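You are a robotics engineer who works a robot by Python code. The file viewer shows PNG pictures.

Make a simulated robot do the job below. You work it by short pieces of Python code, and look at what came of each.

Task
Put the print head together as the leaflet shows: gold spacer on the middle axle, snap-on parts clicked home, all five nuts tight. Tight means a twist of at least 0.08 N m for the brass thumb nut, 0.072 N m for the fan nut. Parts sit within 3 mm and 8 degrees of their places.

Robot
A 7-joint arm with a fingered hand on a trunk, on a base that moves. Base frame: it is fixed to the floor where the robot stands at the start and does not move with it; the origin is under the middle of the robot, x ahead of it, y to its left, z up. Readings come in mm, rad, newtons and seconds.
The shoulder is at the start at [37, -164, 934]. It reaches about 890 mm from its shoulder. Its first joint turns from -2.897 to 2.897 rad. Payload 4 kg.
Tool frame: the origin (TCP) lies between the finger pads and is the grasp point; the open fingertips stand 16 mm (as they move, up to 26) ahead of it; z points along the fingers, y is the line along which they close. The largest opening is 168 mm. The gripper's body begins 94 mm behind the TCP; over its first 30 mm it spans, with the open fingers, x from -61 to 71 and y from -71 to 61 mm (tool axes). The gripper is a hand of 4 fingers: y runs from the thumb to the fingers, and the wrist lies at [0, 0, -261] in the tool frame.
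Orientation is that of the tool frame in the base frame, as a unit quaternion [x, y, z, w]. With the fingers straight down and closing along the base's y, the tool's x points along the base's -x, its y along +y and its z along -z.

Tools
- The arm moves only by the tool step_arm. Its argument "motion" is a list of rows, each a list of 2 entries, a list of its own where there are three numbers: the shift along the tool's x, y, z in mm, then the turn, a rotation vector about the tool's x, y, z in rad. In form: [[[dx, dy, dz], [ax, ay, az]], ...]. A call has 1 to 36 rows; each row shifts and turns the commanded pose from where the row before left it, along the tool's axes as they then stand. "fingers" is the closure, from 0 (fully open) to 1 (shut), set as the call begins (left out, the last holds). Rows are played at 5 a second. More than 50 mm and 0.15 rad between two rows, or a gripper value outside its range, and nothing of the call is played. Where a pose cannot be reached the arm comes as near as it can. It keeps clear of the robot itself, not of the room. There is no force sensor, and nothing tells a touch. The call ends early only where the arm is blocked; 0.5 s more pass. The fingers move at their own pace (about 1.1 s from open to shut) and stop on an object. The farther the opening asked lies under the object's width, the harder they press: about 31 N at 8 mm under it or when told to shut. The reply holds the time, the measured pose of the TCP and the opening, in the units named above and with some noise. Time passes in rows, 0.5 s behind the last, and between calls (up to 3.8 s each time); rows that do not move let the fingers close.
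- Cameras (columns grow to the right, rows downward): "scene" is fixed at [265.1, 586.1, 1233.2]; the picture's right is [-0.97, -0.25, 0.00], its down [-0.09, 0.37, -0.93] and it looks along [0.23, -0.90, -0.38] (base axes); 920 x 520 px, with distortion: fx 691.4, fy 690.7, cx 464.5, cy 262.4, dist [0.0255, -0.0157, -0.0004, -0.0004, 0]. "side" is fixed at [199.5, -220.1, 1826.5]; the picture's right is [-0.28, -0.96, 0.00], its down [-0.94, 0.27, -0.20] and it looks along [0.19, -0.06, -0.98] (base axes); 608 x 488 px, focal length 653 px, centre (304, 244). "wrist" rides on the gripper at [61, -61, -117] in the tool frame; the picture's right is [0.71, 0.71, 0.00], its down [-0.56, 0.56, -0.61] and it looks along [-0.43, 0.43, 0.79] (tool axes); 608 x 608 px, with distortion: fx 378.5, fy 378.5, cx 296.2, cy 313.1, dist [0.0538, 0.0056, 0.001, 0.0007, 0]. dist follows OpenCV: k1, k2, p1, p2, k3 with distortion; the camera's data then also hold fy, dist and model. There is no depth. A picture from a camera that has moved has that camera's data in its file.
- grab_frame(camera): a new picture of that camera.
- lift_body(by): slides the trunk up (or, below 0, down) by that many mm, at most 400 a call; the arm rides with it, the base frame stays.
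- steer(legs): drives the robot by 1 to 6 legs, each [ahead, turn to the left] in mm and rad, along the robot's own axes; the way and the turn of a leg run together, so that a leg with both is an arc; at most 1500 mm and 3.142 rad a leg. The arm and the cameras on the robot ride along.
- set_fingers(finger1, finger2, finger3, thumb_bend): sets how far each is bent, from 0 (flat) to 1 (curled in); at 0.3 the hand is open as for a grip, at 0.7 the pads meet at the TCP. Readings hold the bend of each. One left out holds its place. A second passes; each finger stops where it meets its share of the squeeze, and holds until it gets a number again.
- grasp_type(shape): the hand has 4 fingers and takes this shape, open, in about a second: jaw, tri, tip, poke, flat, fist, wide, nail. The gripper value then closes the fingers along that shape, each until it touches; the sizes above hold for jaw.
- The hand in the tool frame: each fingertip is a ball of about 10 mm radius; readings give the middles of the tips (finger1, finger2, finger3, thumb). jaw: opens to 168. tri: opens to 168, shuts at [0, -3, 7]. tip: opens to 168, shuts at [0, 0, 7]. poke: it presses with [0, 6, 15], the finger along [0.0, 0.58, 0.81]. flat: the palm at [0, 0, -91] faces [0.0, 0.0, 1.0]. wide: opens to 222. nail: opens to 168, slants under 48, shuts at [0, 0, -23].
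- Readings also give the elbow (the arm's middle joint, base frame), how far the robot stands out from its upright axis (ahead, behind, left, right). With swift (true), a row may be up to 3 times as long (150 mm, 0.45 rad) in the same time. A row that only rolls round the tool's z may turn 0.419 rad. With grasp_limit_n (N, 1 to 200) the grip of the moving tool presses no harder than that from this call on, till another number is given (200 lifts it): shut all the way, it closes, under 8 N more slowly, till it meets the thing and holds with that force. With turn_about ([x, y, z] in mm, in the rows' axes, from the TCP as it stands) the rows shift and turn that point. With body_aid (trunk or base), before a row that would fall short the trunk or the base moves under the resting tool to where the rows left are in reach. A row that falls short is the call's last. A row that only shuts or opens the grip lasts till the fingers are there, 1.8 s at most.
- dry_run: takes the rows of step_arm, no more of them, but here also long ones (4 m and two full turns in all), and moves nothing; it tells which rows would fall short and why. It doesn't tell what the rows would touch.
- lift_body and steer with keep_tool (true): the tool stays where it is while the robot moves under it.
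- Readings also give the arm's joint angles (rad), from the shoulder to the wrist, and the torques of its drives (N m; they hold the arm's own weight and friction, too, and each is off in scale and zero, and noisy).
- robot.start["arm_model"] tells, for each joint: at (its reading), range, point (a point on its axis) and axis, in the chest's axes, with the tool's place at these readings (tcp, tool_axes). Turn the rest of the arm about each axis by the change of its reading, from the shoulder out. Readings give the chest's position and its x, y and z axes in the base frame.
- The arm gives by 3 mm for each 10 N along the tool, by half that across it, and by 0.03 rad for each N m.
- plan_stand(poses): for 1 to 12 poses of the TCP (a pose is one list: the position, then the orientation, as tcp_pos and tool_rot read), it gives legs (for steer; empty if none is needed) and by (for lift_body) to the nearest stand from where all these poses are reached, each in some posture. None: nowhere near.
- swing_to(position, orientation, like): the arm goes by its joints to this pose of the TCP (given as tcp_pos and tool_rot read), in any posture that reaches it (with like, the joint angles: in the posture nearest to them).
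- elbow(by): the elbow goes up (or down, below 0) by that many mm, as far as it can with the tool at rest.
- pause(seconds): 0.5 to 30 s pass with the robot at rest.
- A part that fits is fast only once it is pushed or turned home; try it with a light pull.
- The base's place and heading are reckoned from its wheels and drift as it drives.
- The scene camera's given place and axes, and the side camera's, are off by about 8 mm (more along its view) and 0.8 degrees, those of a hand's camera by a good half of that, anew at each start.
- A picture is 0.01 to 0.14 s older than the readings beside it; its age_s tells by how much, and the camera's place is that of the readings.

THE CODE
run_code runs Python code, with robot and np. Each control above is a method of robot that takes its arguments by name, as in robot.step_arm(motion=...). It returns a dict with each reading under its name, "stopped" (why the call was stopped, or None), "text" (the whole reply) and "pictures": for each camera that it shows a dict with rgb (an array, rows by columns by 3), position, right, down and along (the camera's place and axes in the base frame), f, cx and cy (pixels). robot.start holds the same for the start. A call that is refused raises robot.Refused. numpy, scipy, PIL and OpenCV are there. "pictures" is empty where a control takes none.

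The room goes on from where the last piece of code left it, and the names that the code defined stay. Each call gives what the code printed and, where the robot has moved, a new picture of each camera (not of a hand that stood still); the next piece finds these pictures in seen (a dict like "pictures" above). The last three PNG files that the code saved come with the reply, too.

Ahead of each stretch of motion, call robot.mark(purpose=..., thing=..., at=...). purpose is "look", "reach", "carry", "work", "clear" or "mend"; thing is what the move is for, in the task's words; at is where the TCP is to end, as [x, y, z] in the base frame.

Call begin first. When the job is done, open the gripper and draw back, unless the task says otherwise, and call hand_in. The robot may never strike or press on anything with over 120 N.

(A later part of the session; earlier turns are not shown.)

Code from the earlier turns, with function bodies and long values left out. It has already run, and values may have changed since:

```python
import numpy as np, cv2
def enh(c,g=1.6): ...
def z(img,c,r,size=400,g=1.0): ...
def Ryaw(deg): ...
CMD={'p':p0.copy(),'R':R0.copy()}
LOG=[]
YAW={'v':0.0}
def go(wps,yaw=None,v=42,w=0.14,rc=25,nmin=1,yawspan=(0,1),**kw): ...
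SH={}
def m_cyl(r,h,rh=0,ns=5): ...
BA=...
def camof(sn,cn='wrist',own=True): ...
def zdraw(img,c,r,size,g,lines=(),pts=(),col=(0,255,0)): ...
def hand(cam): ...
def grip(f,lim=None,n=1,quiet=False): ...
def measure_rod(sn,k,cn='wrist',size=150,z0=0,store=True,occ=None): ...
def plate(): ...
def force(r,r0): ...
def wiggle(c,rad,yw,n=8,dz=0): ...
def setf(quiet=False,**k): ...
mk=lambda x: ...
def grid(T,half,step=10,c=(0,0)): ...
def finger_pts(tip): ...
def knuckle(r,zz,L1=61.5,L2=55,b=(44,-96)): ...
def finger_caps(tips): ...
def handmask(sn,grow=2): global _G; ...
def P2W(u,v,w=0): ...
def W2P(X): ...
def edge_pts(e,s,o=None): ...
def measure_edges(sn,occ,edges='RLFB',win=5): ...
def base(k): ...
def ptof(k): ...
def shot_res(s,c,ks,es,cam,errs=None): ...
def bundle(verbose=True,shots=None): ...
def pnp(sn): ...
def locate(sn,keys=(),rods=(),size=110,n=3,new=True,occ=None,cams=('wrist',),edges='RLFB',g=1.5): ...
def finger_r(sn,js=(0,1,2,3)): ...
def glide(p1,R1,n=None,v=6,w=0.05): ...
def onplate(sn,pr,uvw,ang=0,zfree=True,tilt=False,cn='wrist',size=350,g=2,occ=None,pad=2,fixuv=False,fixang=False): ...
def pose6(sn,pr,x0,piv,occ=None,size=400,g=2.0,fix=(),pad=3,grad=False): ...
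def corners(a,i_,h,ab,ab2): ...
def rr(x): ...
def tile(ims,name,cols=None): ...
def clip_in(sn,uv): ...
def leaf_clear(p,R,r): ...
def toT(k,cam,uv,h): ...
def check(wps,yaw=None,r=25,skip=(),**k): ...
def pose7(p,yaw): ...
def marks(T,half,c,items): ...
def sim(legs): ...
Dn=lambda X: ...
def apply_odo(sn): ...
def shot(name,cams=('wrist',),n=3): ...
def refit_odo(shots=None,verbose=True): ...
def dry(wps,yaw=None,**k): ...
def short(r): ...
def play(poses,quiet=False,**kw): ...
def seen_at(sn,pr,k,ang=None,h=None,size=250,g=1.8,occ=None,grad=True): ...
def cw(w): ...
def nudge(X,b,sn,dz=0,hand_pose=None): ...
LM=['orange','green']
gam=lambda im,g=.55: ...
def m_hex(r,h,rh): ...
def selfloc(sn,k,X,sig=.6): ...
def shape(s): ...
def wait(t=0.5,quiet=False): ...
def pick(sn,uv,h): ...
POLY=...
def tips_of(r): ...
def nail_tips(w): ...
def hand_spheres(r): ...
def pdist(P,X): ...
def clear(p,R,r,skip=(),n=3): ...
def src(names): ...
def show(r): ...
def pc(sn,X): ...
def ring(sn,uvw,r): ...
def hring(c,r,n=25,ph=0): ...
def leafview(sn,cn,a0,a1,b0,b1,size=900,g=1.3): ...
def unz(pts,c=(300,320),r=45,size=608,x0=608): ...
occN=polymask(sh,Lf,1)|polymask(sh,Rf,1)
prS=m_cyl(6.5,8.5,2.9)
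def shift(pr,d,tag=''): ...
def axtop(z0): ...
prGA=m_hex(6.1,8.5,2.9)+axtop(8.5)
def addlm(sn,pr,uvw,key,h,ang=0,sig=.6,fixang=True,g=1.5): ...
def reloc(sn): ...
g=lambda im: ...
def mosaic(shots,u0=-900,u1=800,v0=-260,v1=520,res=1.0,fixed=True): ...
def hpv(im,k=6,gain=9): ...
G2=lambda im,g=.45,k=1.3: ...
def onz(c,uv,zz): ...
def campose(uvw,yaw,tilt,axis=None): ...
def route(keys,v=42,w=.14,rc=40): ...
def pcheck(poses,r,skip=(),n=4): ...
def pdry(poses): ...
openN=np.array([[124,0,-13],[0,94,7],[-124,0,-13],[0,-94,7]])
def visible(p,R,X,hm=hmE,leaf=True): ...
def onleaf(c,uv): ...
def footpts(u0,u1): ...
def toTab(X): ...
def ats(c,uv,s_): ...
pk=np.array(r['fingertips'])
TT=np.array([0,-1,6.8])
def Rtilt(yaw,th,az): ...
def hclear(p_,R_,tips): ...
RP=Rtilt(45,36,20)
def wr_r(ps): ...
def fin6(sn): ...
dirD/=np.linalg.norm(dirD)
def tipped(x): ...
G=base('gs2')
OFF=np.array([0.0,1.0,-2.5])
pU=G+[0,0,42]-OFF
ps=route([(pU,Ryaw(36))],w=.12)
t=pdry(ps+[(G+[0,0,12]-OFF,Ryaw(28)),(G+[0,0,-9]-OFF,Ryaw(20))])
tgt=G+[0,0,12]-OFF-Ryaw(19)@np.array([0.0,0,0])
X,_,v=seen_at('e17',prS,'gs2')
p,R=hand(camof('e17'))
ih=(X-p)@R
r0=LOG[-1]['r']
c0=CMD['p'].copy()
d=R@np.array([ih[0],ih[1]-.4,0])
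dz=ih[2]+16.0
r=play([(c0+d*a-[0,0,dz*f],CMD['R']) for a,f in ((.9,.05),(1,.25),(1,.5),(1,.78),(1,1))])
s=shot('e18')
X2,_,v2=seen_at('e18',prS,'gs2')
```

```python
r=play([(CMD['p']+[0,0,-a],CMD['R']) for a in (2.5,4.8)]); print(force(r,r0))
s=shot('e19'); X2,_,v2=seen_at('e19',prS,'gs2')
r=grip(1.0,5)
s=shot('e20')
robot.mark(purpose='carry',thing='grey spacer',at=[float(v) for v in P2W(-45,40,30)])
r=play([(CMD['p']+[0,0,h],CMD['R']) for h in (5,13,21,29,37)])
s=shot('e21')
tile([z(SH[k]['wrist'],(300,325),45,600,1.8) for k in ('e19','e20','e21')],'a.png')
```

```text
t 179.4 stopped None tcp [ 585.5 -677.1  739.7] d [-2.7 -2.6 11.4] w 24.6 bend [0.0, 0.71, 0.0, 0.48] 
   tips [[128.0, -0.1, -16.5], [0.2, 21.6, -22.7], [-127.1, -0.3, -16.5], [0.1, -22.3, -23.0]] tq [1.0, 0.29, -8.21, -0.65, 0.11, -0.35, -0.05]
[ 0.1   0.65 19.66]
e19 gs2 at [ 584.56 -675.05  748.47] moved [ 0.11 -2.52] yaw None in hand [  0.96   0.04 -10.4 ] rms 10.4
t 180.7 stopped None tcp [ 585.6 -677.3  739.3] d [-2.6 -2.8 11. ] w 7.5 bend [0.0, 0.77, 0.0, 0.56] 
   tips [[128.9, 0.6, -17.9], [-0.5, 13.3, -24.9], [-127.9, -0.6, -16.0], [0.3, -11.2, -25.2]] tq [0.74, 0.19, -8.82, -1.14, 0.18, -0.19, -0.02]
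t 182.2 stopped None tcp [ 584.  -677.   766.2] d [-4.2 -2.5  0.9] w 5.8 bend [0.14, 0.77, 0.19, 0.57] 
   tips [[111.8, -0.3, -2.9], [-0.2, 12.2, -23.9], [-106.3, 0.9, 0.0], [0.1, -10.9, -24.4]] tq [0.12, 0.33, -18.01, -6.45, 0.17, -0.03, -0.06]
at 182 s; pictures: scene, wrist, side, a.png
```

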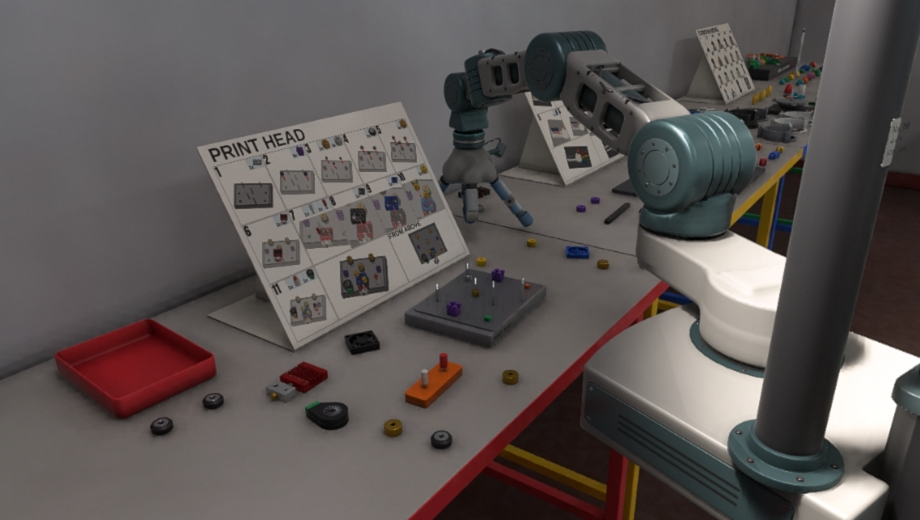

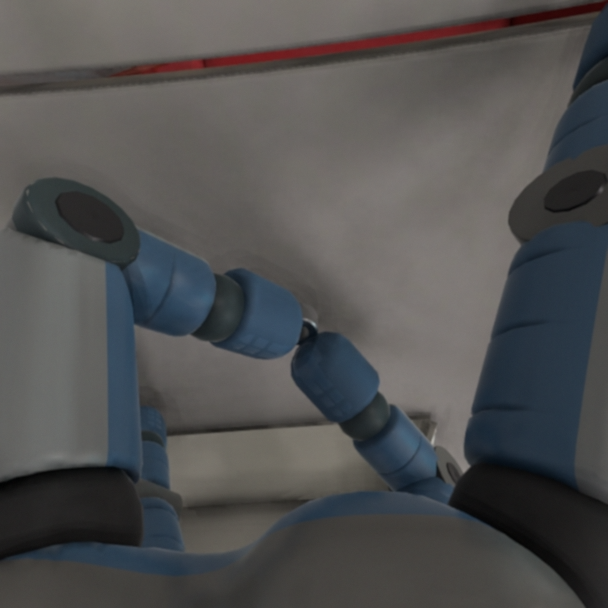

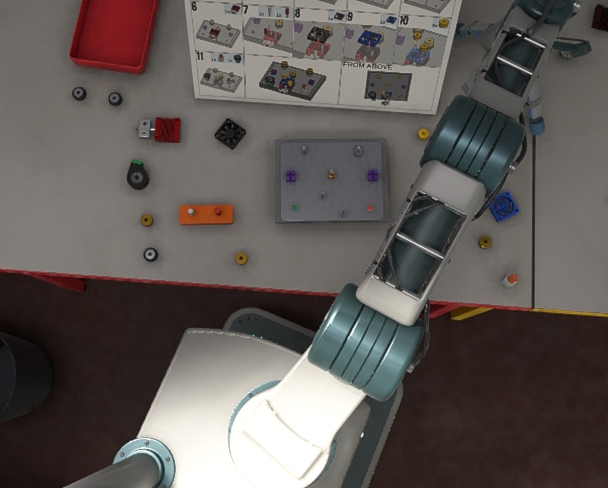

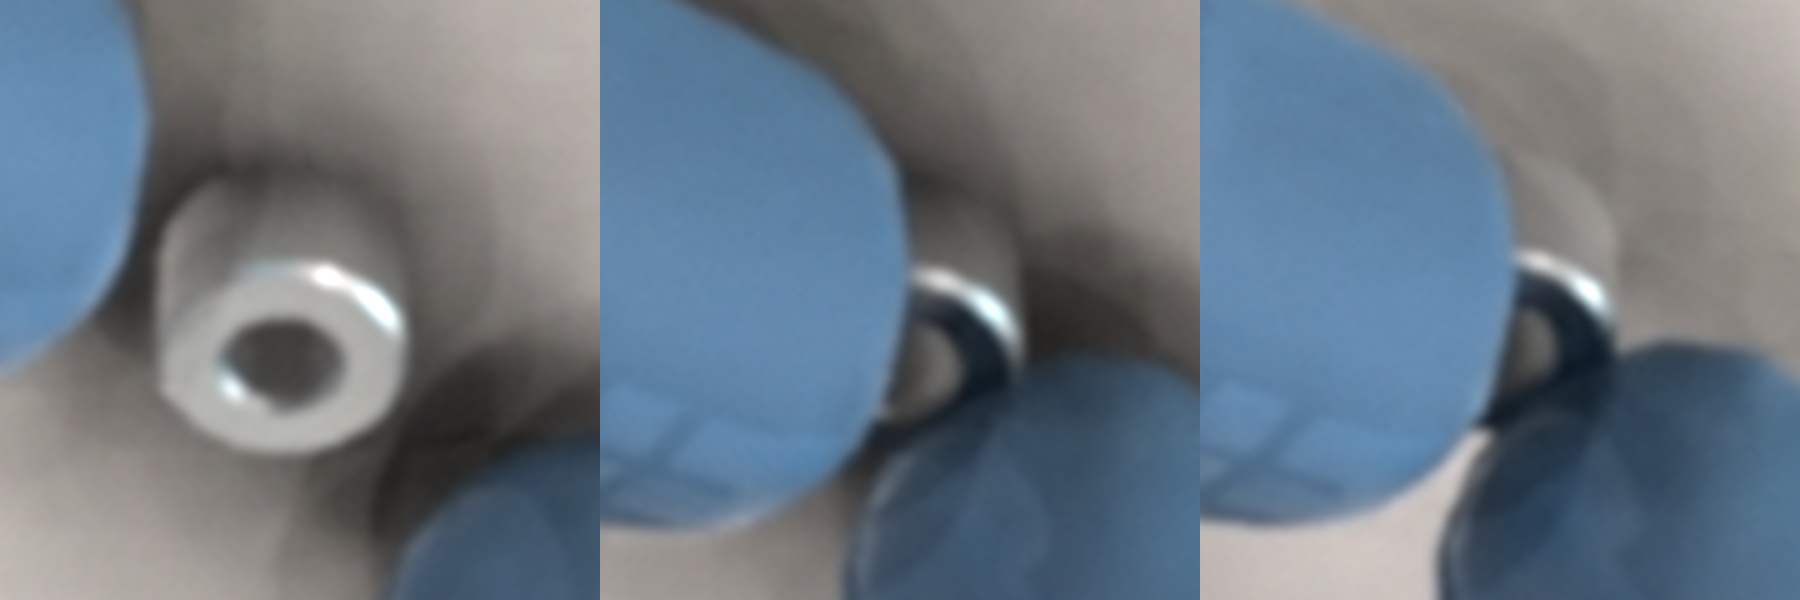

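```python
r=setf(finger1=0,finger3=0)
cur=np.array(r['fingertips']); b=np.array([0.9,1.2,-8.0]); OFF=np.array([0.5,1.3,-2.8])
R=Ryaw(31); tgt=P2W(-45,40,37)-R@b-OFF
ps=route([(P2W(300,60,55),Ryaw(22)),(P2W(130,5,72),Ryaw(31)),(tgt+[0,0,38],R),(tgt,R)],v=38,rc=30)
c=pcheck(ps,cur,skip=('axL',)); print(len(ps),c,clear(P2W(-45,40,22)-R@b,R,cur,skip=('axL',)))
assert c[0][0]>10
r=play(ps); YAW['v']=31
prSA=m_cyl(6.5,8.5,2.9)+axtop(8.5)
p,R,V=locate('e22',LM,['st1','st2','axL'])
V+=[addlm('e22',prGA,(0,0,0),'axM@12',12,ang=25),addlm('e22',prSA,(45,40,0),'axR@12',12)]; p,R=reloc('e22')
print(W2P(p+R@b))
y,b_,v=pose6('e22',prS,[0.9,1.2,-8.0,0,0,0],0,occ=occN,fix=(2,3,4,5),size=300,g=2.2)
tile(V+[v],'b.png',cols=8)
tile([enh(SH['e22']['wrist']['rgb'],1.6),z(SH['e22']['wrist'],(300,310),45,608,2.2)],'a.png')
```

```text
t 183.1 stopped None tcp [ 583.9 -676.9  766.1] d [-4.3 -2.4  0.8] w 101.2 bend [0.13, 0.77, 0.15, 0.57] 
   tips [[114.8, 0.4, -5.0], [-0.2, 12.2, -23.9], [-111.5, 0.5, -2.8], [0.1, -10.9, -24.4]] tq [0.63, -0.04, -18.18, -6.18, 0.03, -0.09, 0.0]
16 [(12.2, 'leaflet'), (24.6, 'plate'), (26.1, 'st2'), (27.0, 'orange')] [(9.6, 'plate'), (12.6, 'jig'), (14.5, 'purpL')]
t 186.8 stopped None tcp [ 544.4 -321.   805.2] d [-1.3 -0.8  0.4] w 101.5 bend [0.13, 0.77, 0.14, 0.57] 
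   tips [[113.9, 0.2, -5.0], [-0.2, 12.2, -23.9], [-112.6, 0.2, -3.8], [0.1, -10.9, -24.4]] tq [0.92, -0.41, -9.78, -4.46, -0.01, -0.16, -0.05]
e22 hand [ 544.13 -317.8   803.26] +- [0.08 0.18 0.2 ] off [-1.55  2.37 -1.55] yaw 30.64 rot err [-4.5   4.08 -6.25] d [-0.48  0.06 -1.49]
    {'green': [-0.4, 0.0], 'st1@0': [2.6, 1.8], 'axL@0': [-0.8, 0.1], 'L': [0.0, 0.1], 'B': [0.3, 0.1]}
e22 wrist uvw [-0.23 -0.43  0.  ] yaw/tilt [25.  0.  0.] sd [0.06 0.07] rms 23.2
e22 wrist uvw [45.29 39.55  0.  ] yaw/tilt [0. 0. 0.] sd [0.04 0.06] rms 7.6
  ->hand [ 544.27 -317.71  803.17] off [-1.41  2.46 -1.64]
[-45.65  37.87  38.17]
e22 pivot [ 0.32  2.01 -8.  ] rot [0. 0. 0.] base [ 0.32  2.01 -8.  ] rms 9.8
at 187 s; pictures: scene, wrist, side, b.png, a.png
```

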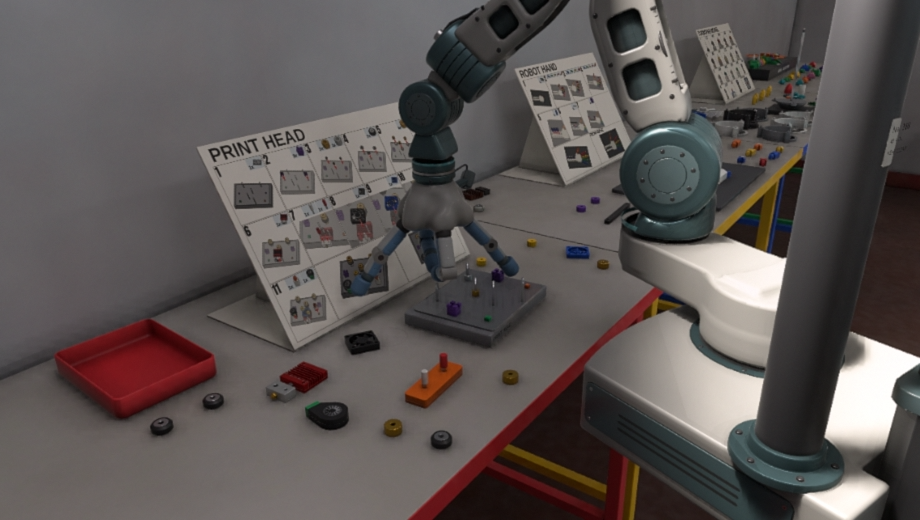

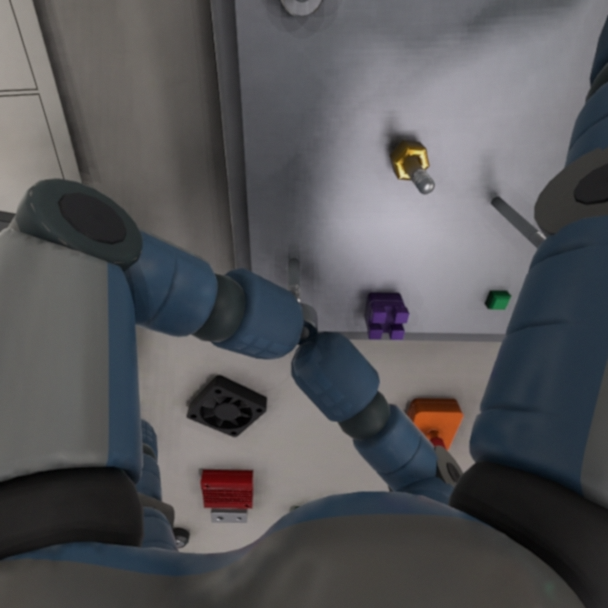

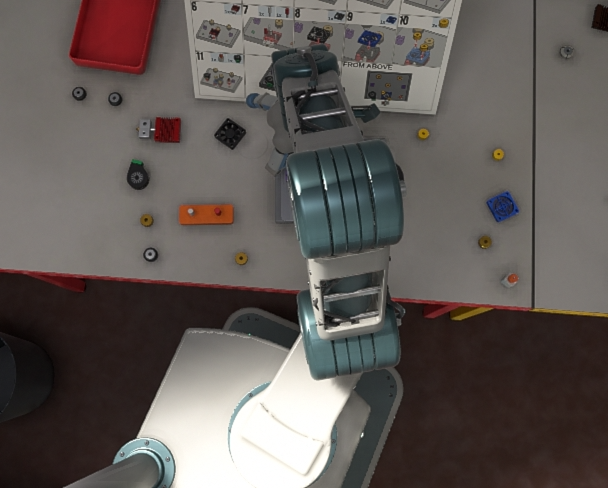

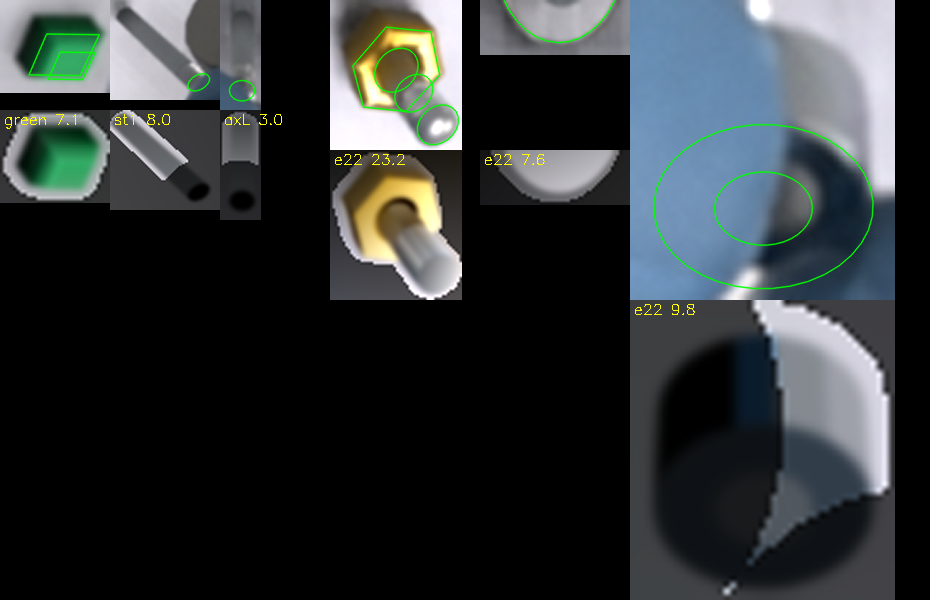

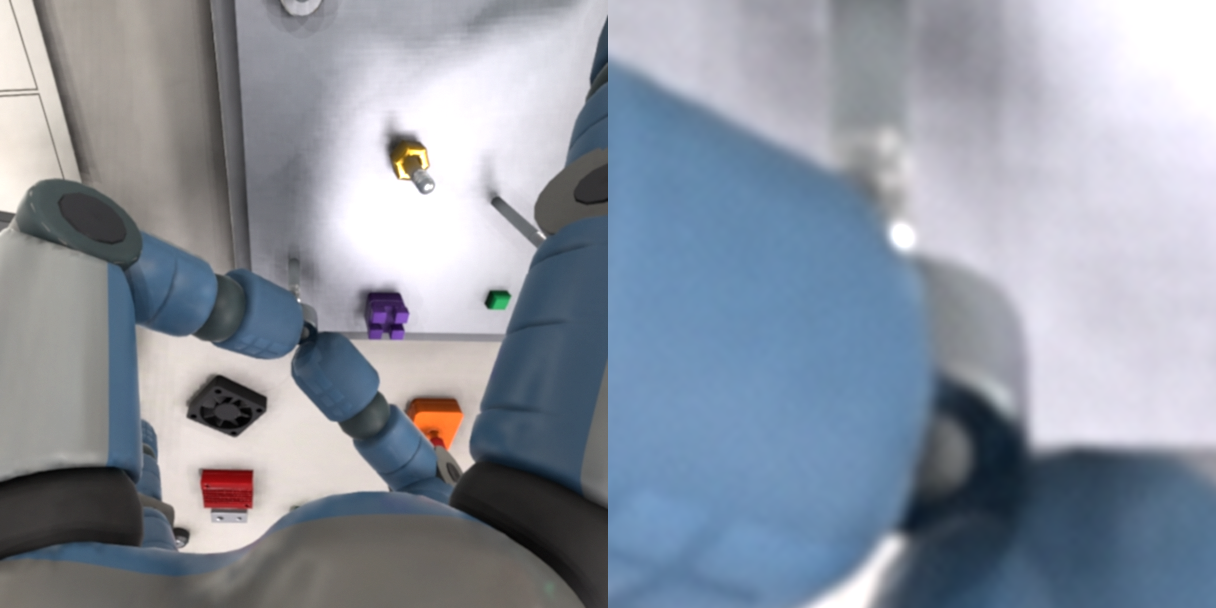

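```python
b=np.array([0.8,1.6,-7.8])
def locL(sn):
    locate(sn,LM,['st1','axL']); addlm(sn,prGA,(0,0,0),'axM@12',12,ang=25); addlm(sn,prSA,(45,40,0),'axR@12',12,sig=1.5); p,R=reloc(sn); print('base',W2P(p+R@b)); return p,R
d=nudge(P2W(-45,40,31.8),b,'e22'); print(d)
r=play(glide(CMD['p']+d,CMD['R'],n=3)); p,R=locL('e23')
T=[zdraw(SH[k]['wrist'],(298,305),45,600,2.0,lines=[ring(k,(-45,40,h),2.4) for h in (0,18,30)]+[hring(b,6.5),hring(b,2.9),hring(b-[0,0,8.5],2.9)]) for k in ('e22','e23')]
tile(T,'a.png')
```

```text
[ 1.99 -1.6  -6.17]
t 187.9 stopped None tcp [ 546.4 -323.4  799.4] d [-1.3 -1.6  0.8] w 101.5 bend [0.13, 0.77, 0.14, 0.57] 
   tips [[113.9, 0.2, -5.0], [-0.2, 12.2, -23.9], [-112.6, 0.2, -3.8], [0.1, -10.9, -24.4]] tq [1.06, 0.42, -9.4, -5.0, 0.13, -0.18, -0.05]
e23 hand [ 546.24 -320.72  797.15] +- [0.08 0.18 0.23] off [-1.43  1.04 -1.49] yaw 30.60 rot err [-5.45  6.21 -7.05] d [-0.09  0.17 -0.97]
    {'st1@0': [2.0, 2.1], 'axL@0': [-1.0, 0.1], 'L': [0.1, 0.1], 'B': [0.2, 0.1]}
e23 wrist uvw [-0.1  -0.74  0.  ] yaw/tilt [25.  0.  0.] sd [0.06 0.06] rms 23.4
e23 wrist uvw [45.54 39.48  0.  ] yaw/tilt [0. 0. 0.] sd [0.04 0.07] rms 12.6
  ->hand [ 546.33 -320.57  796.9 ] off [-1.33  1.19 -1.73]
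base [-43.81  40.43  31.7 ]
at 188 s; pictures: scene, wrist, side, a.png
```

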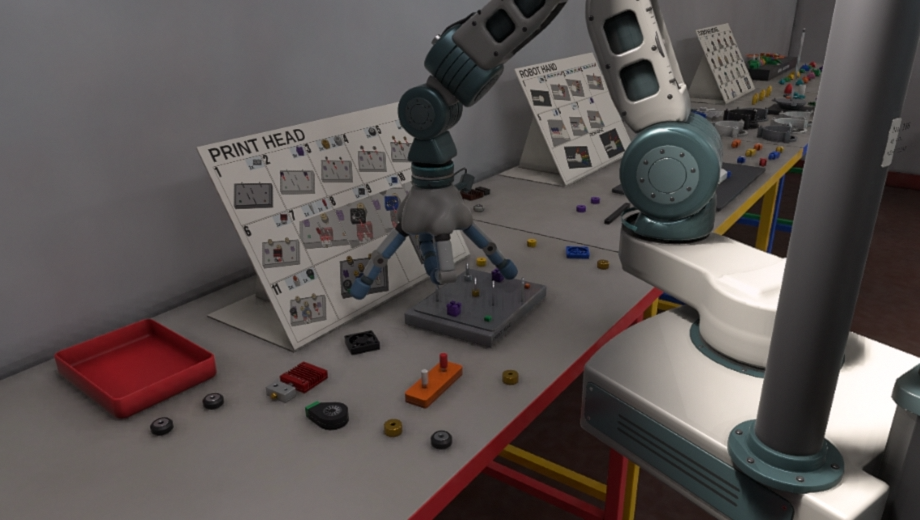

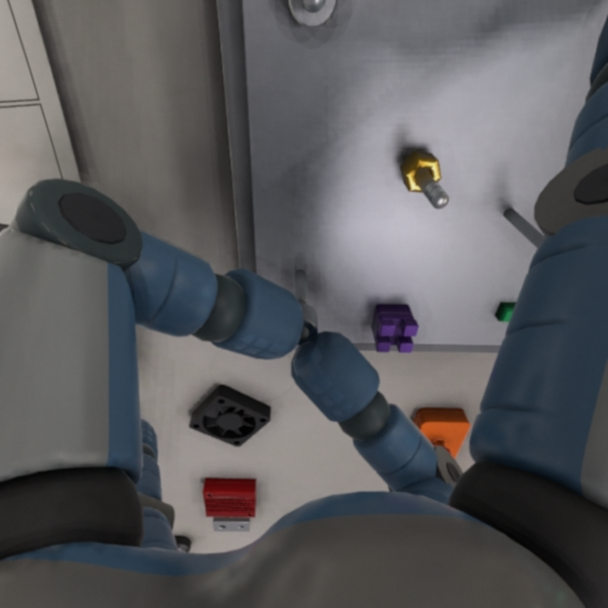

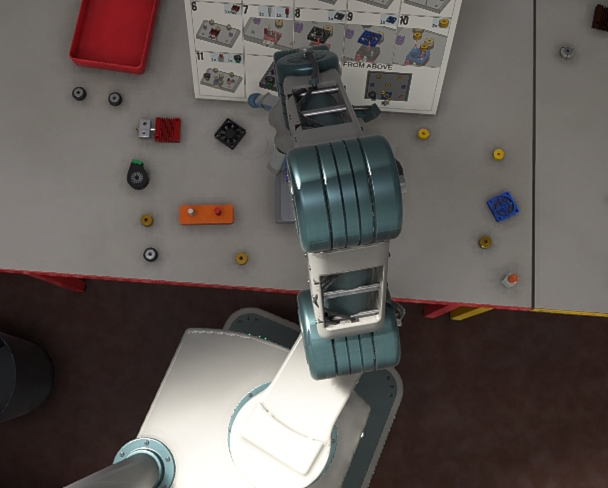

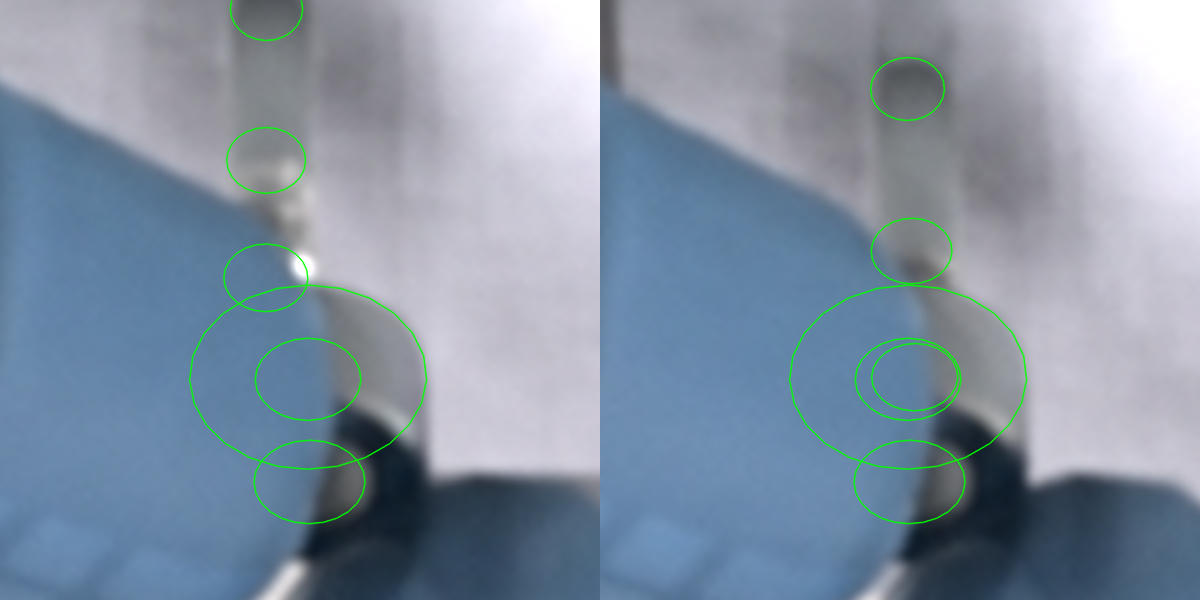

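```python
d=nudge(P2W(-45,39.85,27.7),b,'e23'); print(d); c0=CMD['p'].copy(); r0=LOG[-1]['r']
r=play([(c0+[d[0]*.8,d[1]*.7,d[2]*f],CMD['R']) for f in (0.05,.2,.45,.75,1)]); print(force(r,r0)); p,R=locL('e24')
T=[zdraw(SH[k]['wrist'],(298,305),45,600,2.0,lines=[ring(k,(-45,40,h),2.4) for h in (0,30)]+[hring(b-[0,0,8.5],2.9)]) for k in ('e23','e24')]
tile(T,'a.png')
```

```text
[-0.24  1.3  -4.  ]
t 189.3 stopped None tcp [ 545.8 -321.8  795.3] d [-1.7 -0.9  0.7] w 101.5 bend [0.13, 0.77, 0.14, 0.57] 
   tips [[113.9, 0.2, -5.0], [-0.2, 12.2, -23.9], [-112.6, 0.2, -3.8], [0.1, -10.9, -24.4]] tq [0.6, 0.24, -9.67, -4.62, 0.36, -0.32, 0.0]
[ 0.36 -0.63 -0.54]
e24 hand [ 546.42 -318.89  793.54] +- [0.07 0.17 0.22] off [-1.06  1.97 -1.1 ] yaw 30.66 rot err [-4.83  5.58 -5.91] d [-1.08 -0.5  -0.75]
    {'st1@0': [2.3, 2.0], 'axL@0': [-0.5, -0.1], 'L': [0.1, 0.1], 'B': [0.1, 0.1]}
e24 wrist uvw [-0.24 -0.73  0.  ] yaw/tilt [25.  0.  0.] sd [0.06 0.06] rms 24.5
e24 wrist uvw [45.52 39.45  0.  ] yaw/tilt [0. 0. 0.] sd [0.04 0.07] rms 9.8
  ->hand [ 546.5  -318.74  793.29] off [-0.98  2.11 -1.34]
base [-45.61  40.09  28.09]
at 189 s; pictures: scene, wrist, side, a.png
```

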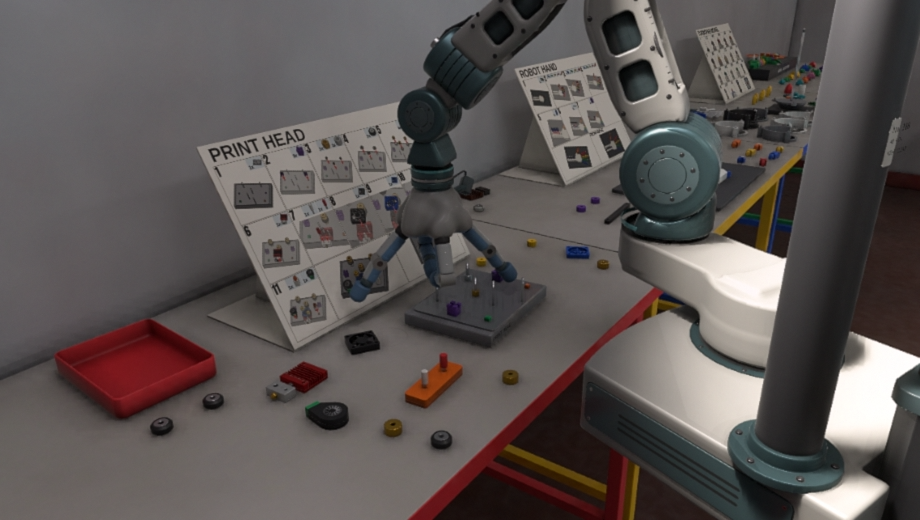

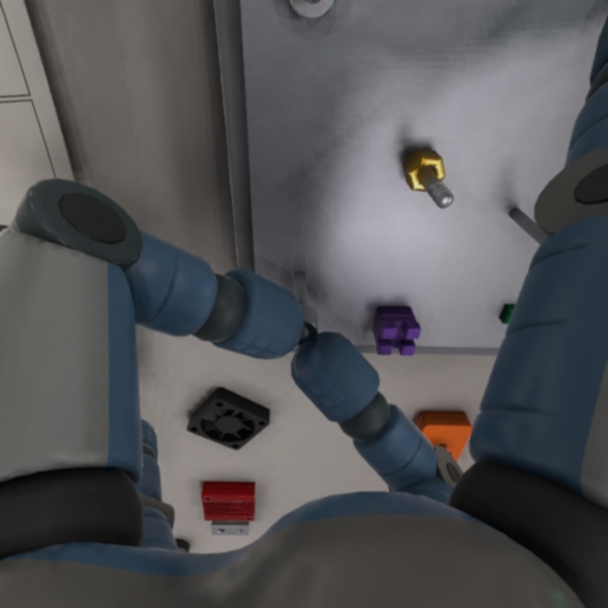

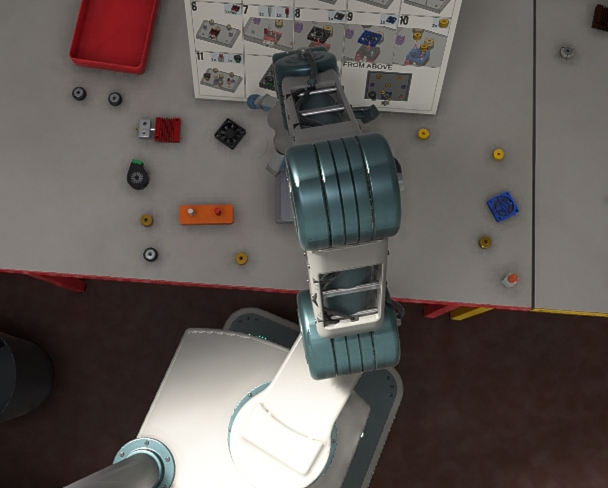

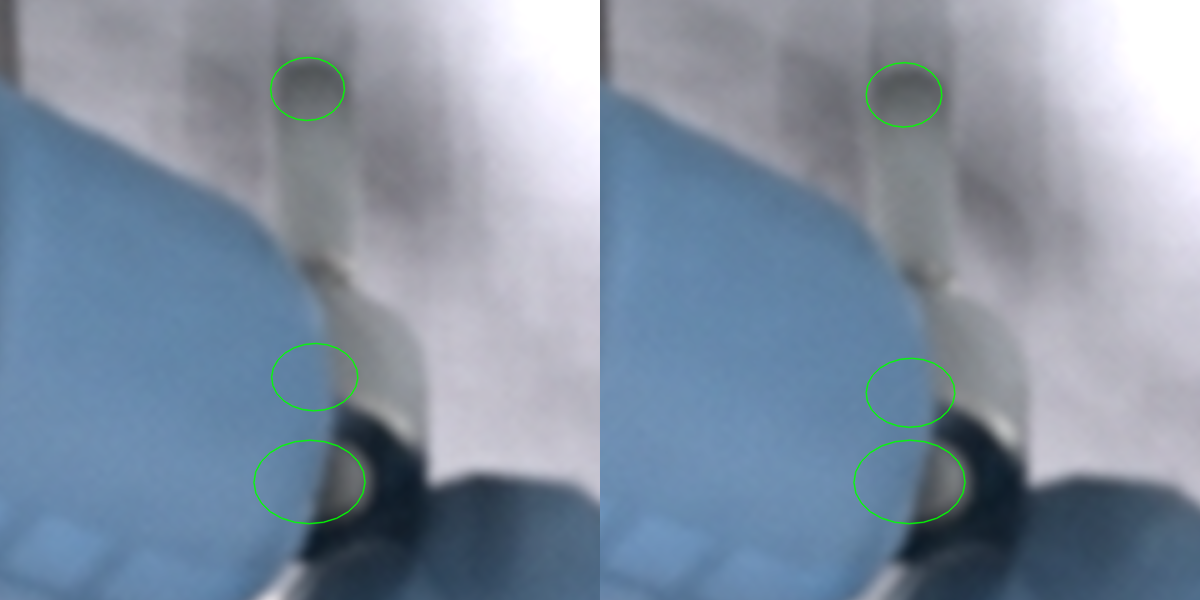

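```python
c0=CMD['p'].copy()
r=play([(c0+[-.1,-.1,-5.6*f],CMD['R']) for f in (.15,.45,.8,1)]); print(force(r,r0)); p,R=locL('e25')
T=[zdraw(SH[k]['wrist'],(298,305),45,600,2.4,lines=[ring(k,(-45,40,h),2.4) for h in (0,30)]) for k in ('e24','e25')]
tile(T,'a.png')
```

```text
t 190.3 stopped None tcp [ 545.7 -322.5  790.2] d [-1.7 -1.5  1.2] w 101.5 bend [0.13, 0.76, 0.14, 0.57] 
   tips [[113.9, 0.2, -5.0], [-0.2, 12.2, -23.9], [-112.6, 0.2, -3.8], [0.1, -10.9, -24.4]] tq [0.97, 0.2, -9.69, -4.27, 0.3, -0.15, 0.01]
[ 1.41 -0.52 -1.3 ]
e25 hand [ 545.96 -319.25  787.29] +- [0.08 0.17 0.21] off [-1.42  1.71 -1.74] yaw 30.62 rot err [-4.69  4.96 -6.61] d [ 0.42 -0.26  0.19]
    {'st1@0': [2.3, 2.0], 'axL@0': [-0.9, -0.2], 'L': [0.0, 0.1], 'B': [0.1, 0.1]}
e25 wrist uvw [-0.19 -0.63  0.  ] yaw/tilt [25.  0.  0.] sd [0.05 0.06] rms 23.4
e25 wrist uvw [45.49 39.44  0.  ] yaw/tilt [0. 0. 0.] sd [0.04 0.07] rms 10.2
  ->hand [ 546.06 -319.1   787.03] off [-1.32  1.86 -2.  ]
base [-45.15  39.75  21.83]
at 190 s; pictures: scene, wrist, side, a.png
```

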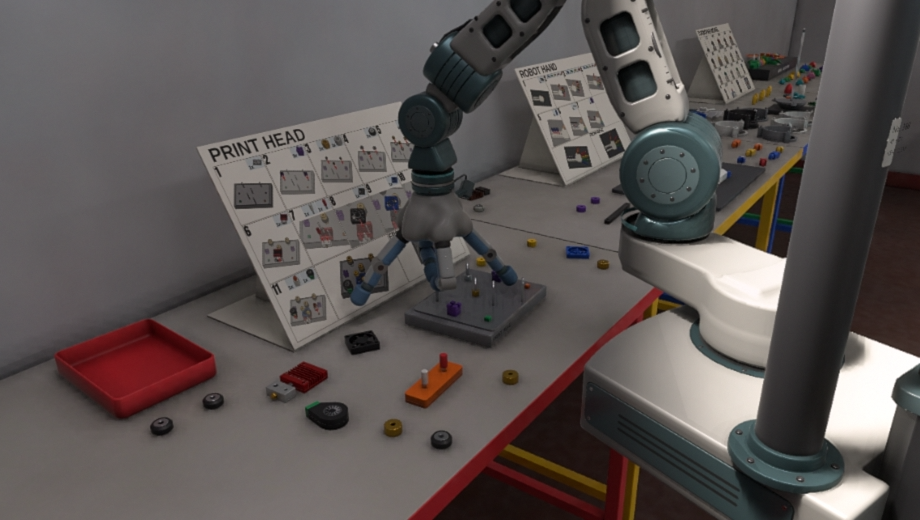

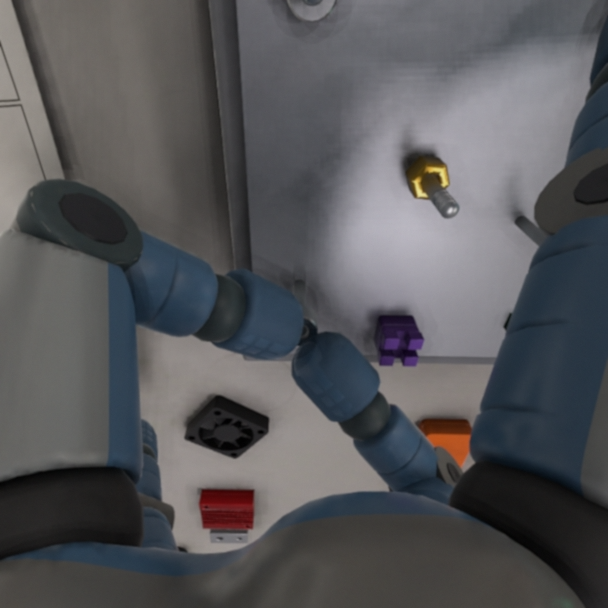

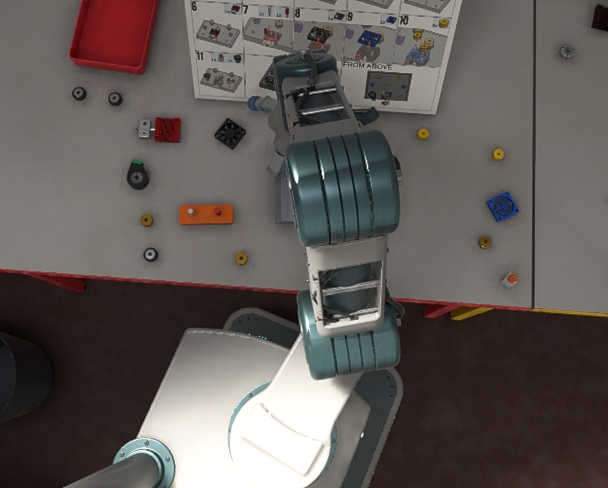

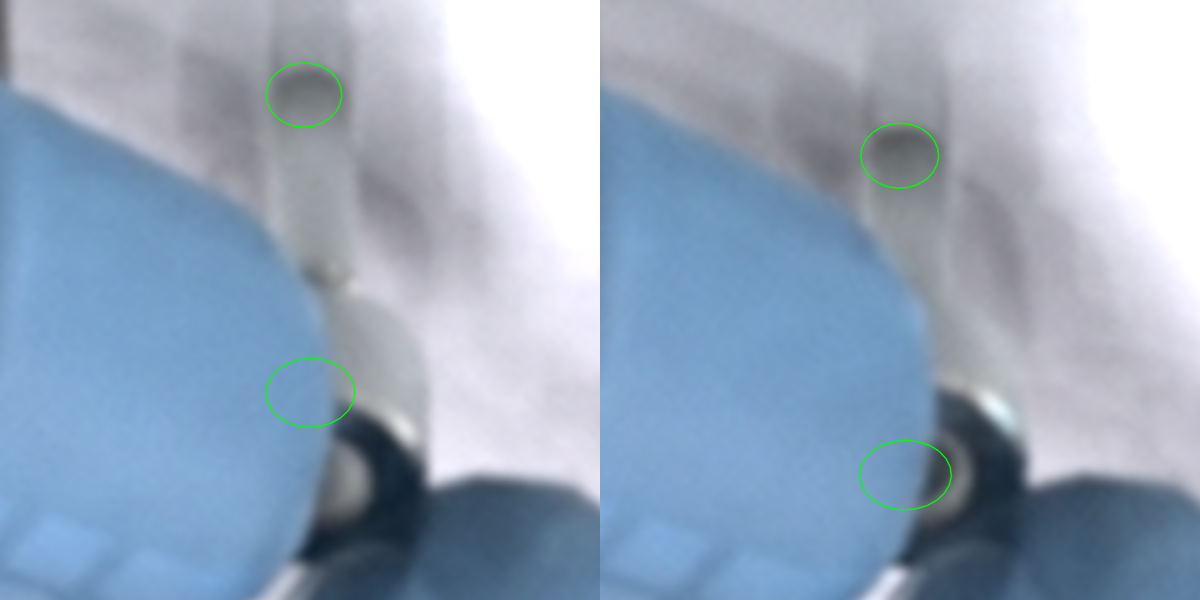

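```python
robot.mark(purpose='clear',thing='grey spacer',at=[float(v) for v in CMD['p']+[0,0,50]])
r=grip(cw(45),30,n=2)
s=shot('e26'); tile([z(s['wrist'],(298,300),60,500,1.8)],'a.png')
POLY['tray']=(np.array([P2W(*q)[:2] for q in ((-423,383),(-295,365),(-319,200),(-449,221))]),28)
for k in ('wh1','wh2','wh3'):
    P=base(k); print(k,round(np.hypot(P[0]-119,P[1]+163)),[(yw,*clear(P-Ryaw(yw)@np.array([0,0,-9.3]),Ryaw(yw),nail_tips(36),skip=(k,),n=1)[0]) for yw in range(-90,90,10)])
held3=np.array([[113,0,-3],[0,17,-24.4],[-112,0,-3],[0,-17,-24]])
for ax,uv,rg in (('axL',(-45,40),range(22,42,4)),('axM',(0,0),range(-36,10,6)),('axR',(45,40),range(40,62,4))):
  for yw in rg:
    R=Ryaw(yw); P=P2W(*uv,22.5)-R@np.array([0,0,-8]); print(ax,yw,clear(P,R,held3,skip=(ax,),n=2),clear(P,R,nail_tips(46),skip=(ax,),n=2))
```

```text
t 191.7 stopped None tcp [ 545.7 -322.7  790.2] d [-1.7 -1.7  1.2] w 45.3 bend [0.05, 0.65, 0.05, 0.45] 
   tips [[123.3, 0.0, -12.1], [-0.2, 32.9, -22.6], [-123.3, -0.6, -12.2], [0.6, -32.1, -23.7]] tq [0.66, 0.0, -9.86, -4.61, 0.12, -0.09, -0.01]
wh1 676 [(-90, -6.9, 'tray'), (-80, -12.0, 'tray'), (-70, -12.0, 'tray'), (-60, -12.0, 'tray'), (-50, -12.0, 'tray'), (-40, -12.0, 'tray'), (-30, -12.0, 'tray'), (-20, -12.0, 'tray'), (-10, -3.7, 'tray'), (0, 9.3, 'wh2'), (10, 1.7, 'tray'), (20, -5.0, 'tray'), (30, -6.9, 'tray'), (40, -9.3, 'tray'), (50, -12.0, 'block'), (60, -10.7, 'tray'), (70, -10.7, 'tray'), (80, -10.6, 'tray')]
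wh2 635 [(-90, -8.8, 'tray'), (-80, -6.9, 'tray'), (-70, -4.9, 'tray'), (-60, 2.0, 'tray'), (-50, -11.0, 'tray'), (-40, -12.0, 'tray'), (-30, -12.0, 'tray'), (-20, -12.0, 'tray'), (-10, -12.0, 'tray'), (0, -12.0, 'blower'), (10, -12.0, 'tray'), (20, -12.0, 'tray'), (30, -8.4, 'sink'), (40, -12.0, 'sink'), (50, -12.0, 'sink'), (60, -10.6, 'tray'), (70, -10.6, 'tray'), (80, -10.6, 'tray')]
wh3 362 [(-90, -0.3, 'bn2'), (-80, -12.0, 'holder'), (-70, -12.0, 'holder'), (-60, -8.2, 'holder'), (-50, 3.2, 'holder'), (-40, 11.5, 'holder'), (-30, 22.9, 'holder'), (-20, 2.7, 'blower'), (-10, -12.0, 'blower'), (0, -12.0, 'blower'), (10, 5.3, 'blower'), (20, 5.2, 'white'), (30, 1.5, 'white'), (40, 8.5, 'white'), (50, 12.6, 'bn2'), (60, 6.1, 'bn2'), (70, 1.3, 'bn2'), (80, -0.9, 'bn2')]
axL 22 [(8.1, 'plate'), (8.1, 'st2')] [(5.2, 'st2'), (11.6, 'purpL')]
axL 26 [(8.1, 'plate'), (11.1, 'jig')] [(10.7, 'purpL'), (13.9, 'st2')]
axL 30 [(8.1, 'plate'), (11.1, 'jig')] [(10.0, 'purpL'), (16.3, 'orange')]
axL 34 [(8.1, 'plate'), (11.1, 'jig')] [(9.5, 'purpL'), (16.1, 'orange')]
axL 38 [(8.1, 'plate'), (9.5, 'purpR')] [(9.2, 'purpL'), (13.8, 'purpR')]
axM -36 [(15.2, 'axL'), (23.2, 'purpR')] [(12.1, 'axL'), (19.3, 'purpR')]
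axM -30 [(19.1, 'axL'), (21.7, 'purpR')] [(16.4, 'axL'), (17.7, 'purpR')]
axM -24 [(20.9, 'purpR'), (21.7, 'purpL')] [(16.8, 'purpR'), (17.5, 'purpL')]
axM -18 [(17.3, 'st2'), (20.6, 'purpR')] [(16.5, 'purpR'), (16.7, 'purpL')]
axM -12 [(12.2, 'st2'), (20.8, 'purpL')] [(16.5, 'purpL'), (16.8, 'purpR')]
axM -6 [(9.2, 'st2'), (21.2, 'purpL')] [(16.9, 'purpL'), (17.8, 'purpR')]
axM 0 [(9.2, 'st2'), (18.1, 'axR')] [(15.4, 'axR'), (18.0, 'purpL')]
axM 6 [(12.3, 'st2'), (14.3, 'axR')] [(11.2, 'axR'), (16.3, 'st1')]
axR 40 [(11.1, 'axM'), (16.9, 'st1')] [(7.7, 'axM'), (11.2, 'st1')]
axR 44 [(13.2, 'axM'), (18.3, 'st1')] [(10.0, 'axM'), (13.1, 'st1')]
axR 48 [(15.7, 'axM'), (20.6, 'st1')] [(12.6, 'axM'), (16.1, 'st1')]
axR 52 [(18.3, 'axM'), (19.1, 'jig')] [(15.5, 'axM'), (20.0, 'st1')]
axR 56 [(14.3, 'plate'), (14.7, 'jig')] [(18.5, 'axM'), (20.1, 'purpR')]
axR 60 [(10.1, 'plate'), (11.8, 'jig')] [(18.2, 'purpR'), (20.6, 'plate')]
at 192 s; pictures: scene, wrist, side, a.png
```

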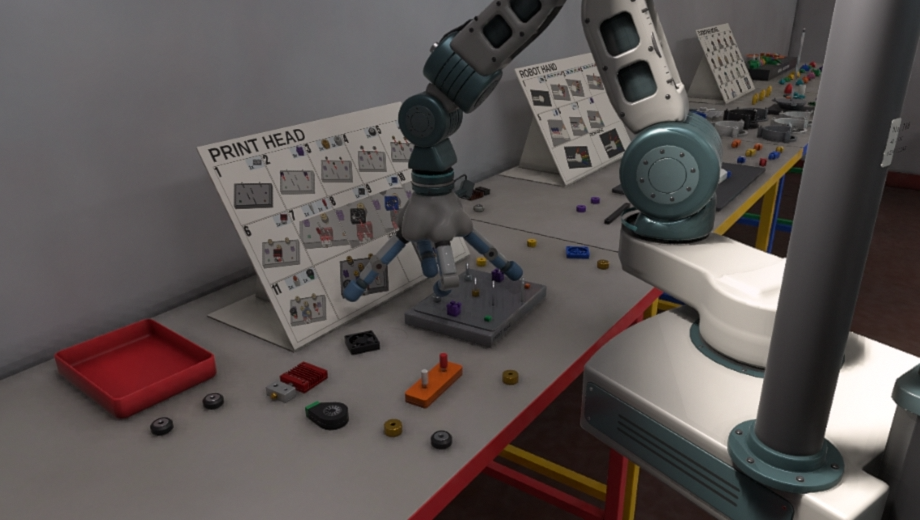

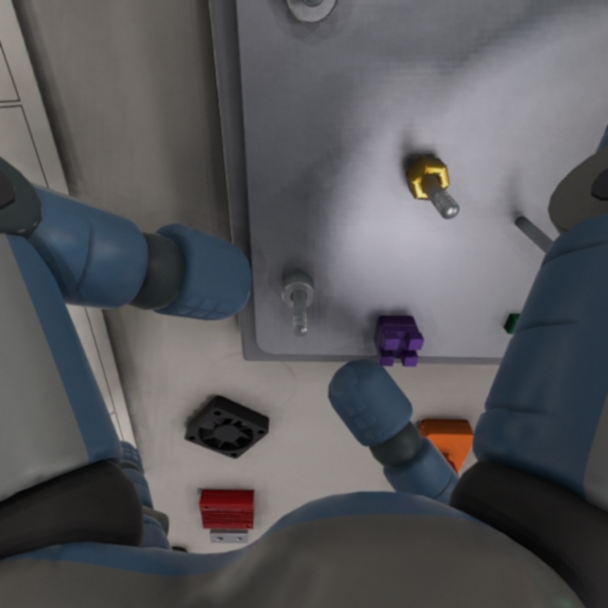

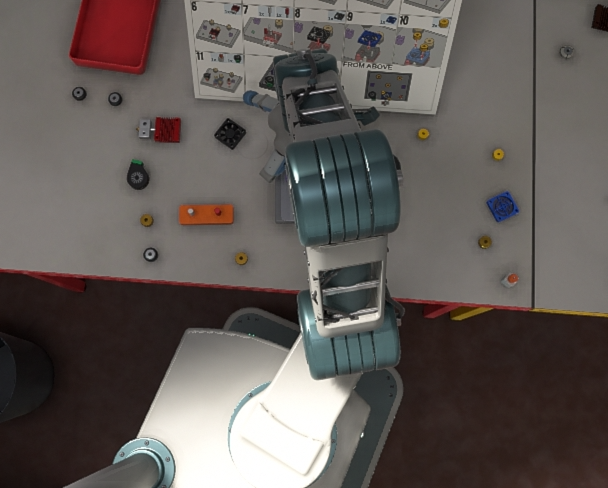

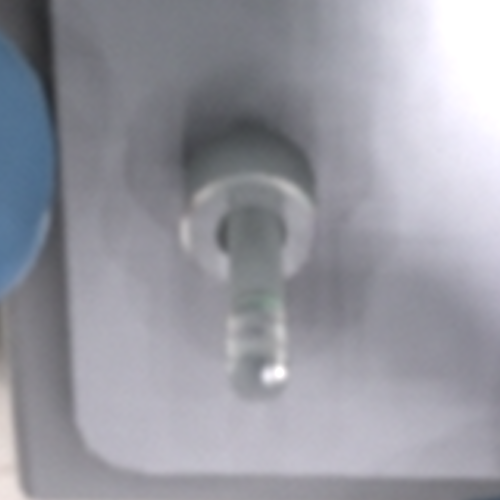

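```python
for L in LOG:
    r=L['r']
    if 84<r['time_s']<101.5 or r['time_s']<16: print(r['time_s'],L['cmd'][0][2].round(1),r['tcp_pos'][2],r['grip_width'],r['shape'],np.array(r['fingertips']).round(0).astype(int).tolist(),r['joint torques'][2:4])
ks=[k for k in SH if k[0]=='c'][:7]
print([(k,SH[k]['log']['r']['time_s'],round(hand(camof(k))[0][2]-BA['zt'],1)) for k in ks])
tile([z(SH[k]['wrist'],(298,300),110,460,1.6) for k in ks],'a.png',cols=4)
```

```text
2.5 900.0 897.6 168.1 jaw [[94, -1, 7], [0, 92, 7], [-93, 0, 7], [0, -93, 7]] [-15.37, -6.1]
3.7 822.0 820.1 94.2 jaw [[60, 1, 7], [1, 58, 7], [-59, 0, 7], [0, -54, 7]] [-17.46, -6.06]
7.9 769.3 768.9 30.3 jaw [[25, 0, 7], [0, 25, 7], [-24, 0, 7], [1, -24, 5]] [-17.94, -5.79]
9.4 769.3 768.8 14.4 jaw [[14, 0, 6], [-1, 12, 6], [-14, 0, 6], [0, -14, 5]] [-17.67, -5.98]
11.5 825.7 823.8 14.5 jaw [[14, 0, 6], [-1, 12, 6], [-14, 0, 6], [0, -14, 5]] [-15.47, -6.18]
12.6 804.3 804.0 14.5 jaw [[14, 0, 6], [-1, 12, 6], [-14, 0, 6], [0, -16, 5]] [-15.97, -5.74]
14.3 795.4 799.0 14.6 jaw [[14, 0, 6], [-1, 13, 6], [-14, 0, 6], [0, -16, 5]] [-11.49, -3.12]
15.4 791.4 797.4 14.6 jaw [[14, 0, 6], [-1, 13, 6], [-14, 0, 6], [0, -16, 5]] [-9.34, -2.51]
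85.1 794.1 792.6 16.3 jaw [[14, 1, 5], [-1, 15, 6], [-14, 0, 4], [0, -15, 5]] [-12.07, -4.54]
86.5 782.1 792.0 16.9 jaw [[14, 0, 5], [-1, 15, 6], [-14, 0, 5], [0, -14, 5]] [-3.47, -0.76]
87.7 796.6 792.5 16.7 jaw [[14, 0, 5], [-1, 15, 6], [-14, 0, 5], [0, -14, 5]] [-16.58, -7.65]
88.7 796.6 796.8 39.1 jaw [[29, 0, 6], [0, 27, 6], [-27, 0, 6], [0, -28, 6]] [-12.54, -4.87]
89.6 841.6 840.6 37.5 jaw [[28, 0, 7], [0, 27, 6], [-28, 1, 6], [0, -28, 6]] [-11.79, -5.63]
91.2 935.0 934.3 152.8 jaw [[85, 0, 6], [0, 85, 7], [-85, 0, 7], [0, -85, 7]] [-12.14, -6.39]
93.4 777.7 775.4 25.2 jaw [[24, 0, 7], [0, 23, 7], [-22, 0, 6], [-1, -21, 7]] [-14.6, -5.13]
94.6 766.8 767.6 25.0 jaw [[21, 0, 7], [0, 21, 6], [-21, 0, 6], [0, -22, 6]] [-11.4, -3.94]
95.7 767.6 767.5 10.3 jaw [[14, 0, 6], [-1, 13, 6], [-12, 0, 6], [-1, -13, 6]] [-12.81, -4.21]
96.8 783.6 783.3 7.2 jaw [[11, 1, 5], [0, 10, 5], [-9, 0, 5], [0, -9, 5]] [-14.66, -5.42]
99.9 839.6 838.3 4.6 jaw [[12, 0, 7], [0, 12, 7], [-11, 1, 7], [0, -12, 7]] [-13.45, -5.98]
100.8 839.6 838.3 167.7 nail [[119, 0, -8], [0, 86, 9], [-120, -1, -10], [0, -87, 9]] [-13.81, -5.9]
[('c1', 91.2, np.float64(185.0)), ('c2', 93.4, np.float64(27.1)), ('c3', 94.6, np.float64(18.1)), ('c4', 95.7, np.float64(16.9)), ('c5', 96.8, np.float64(31.6)), ('c6', 104.0, np.float64(75.9)), ('c7', 107.6, np.float64(0.6))]
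at 192 s; pictures: a.png
```

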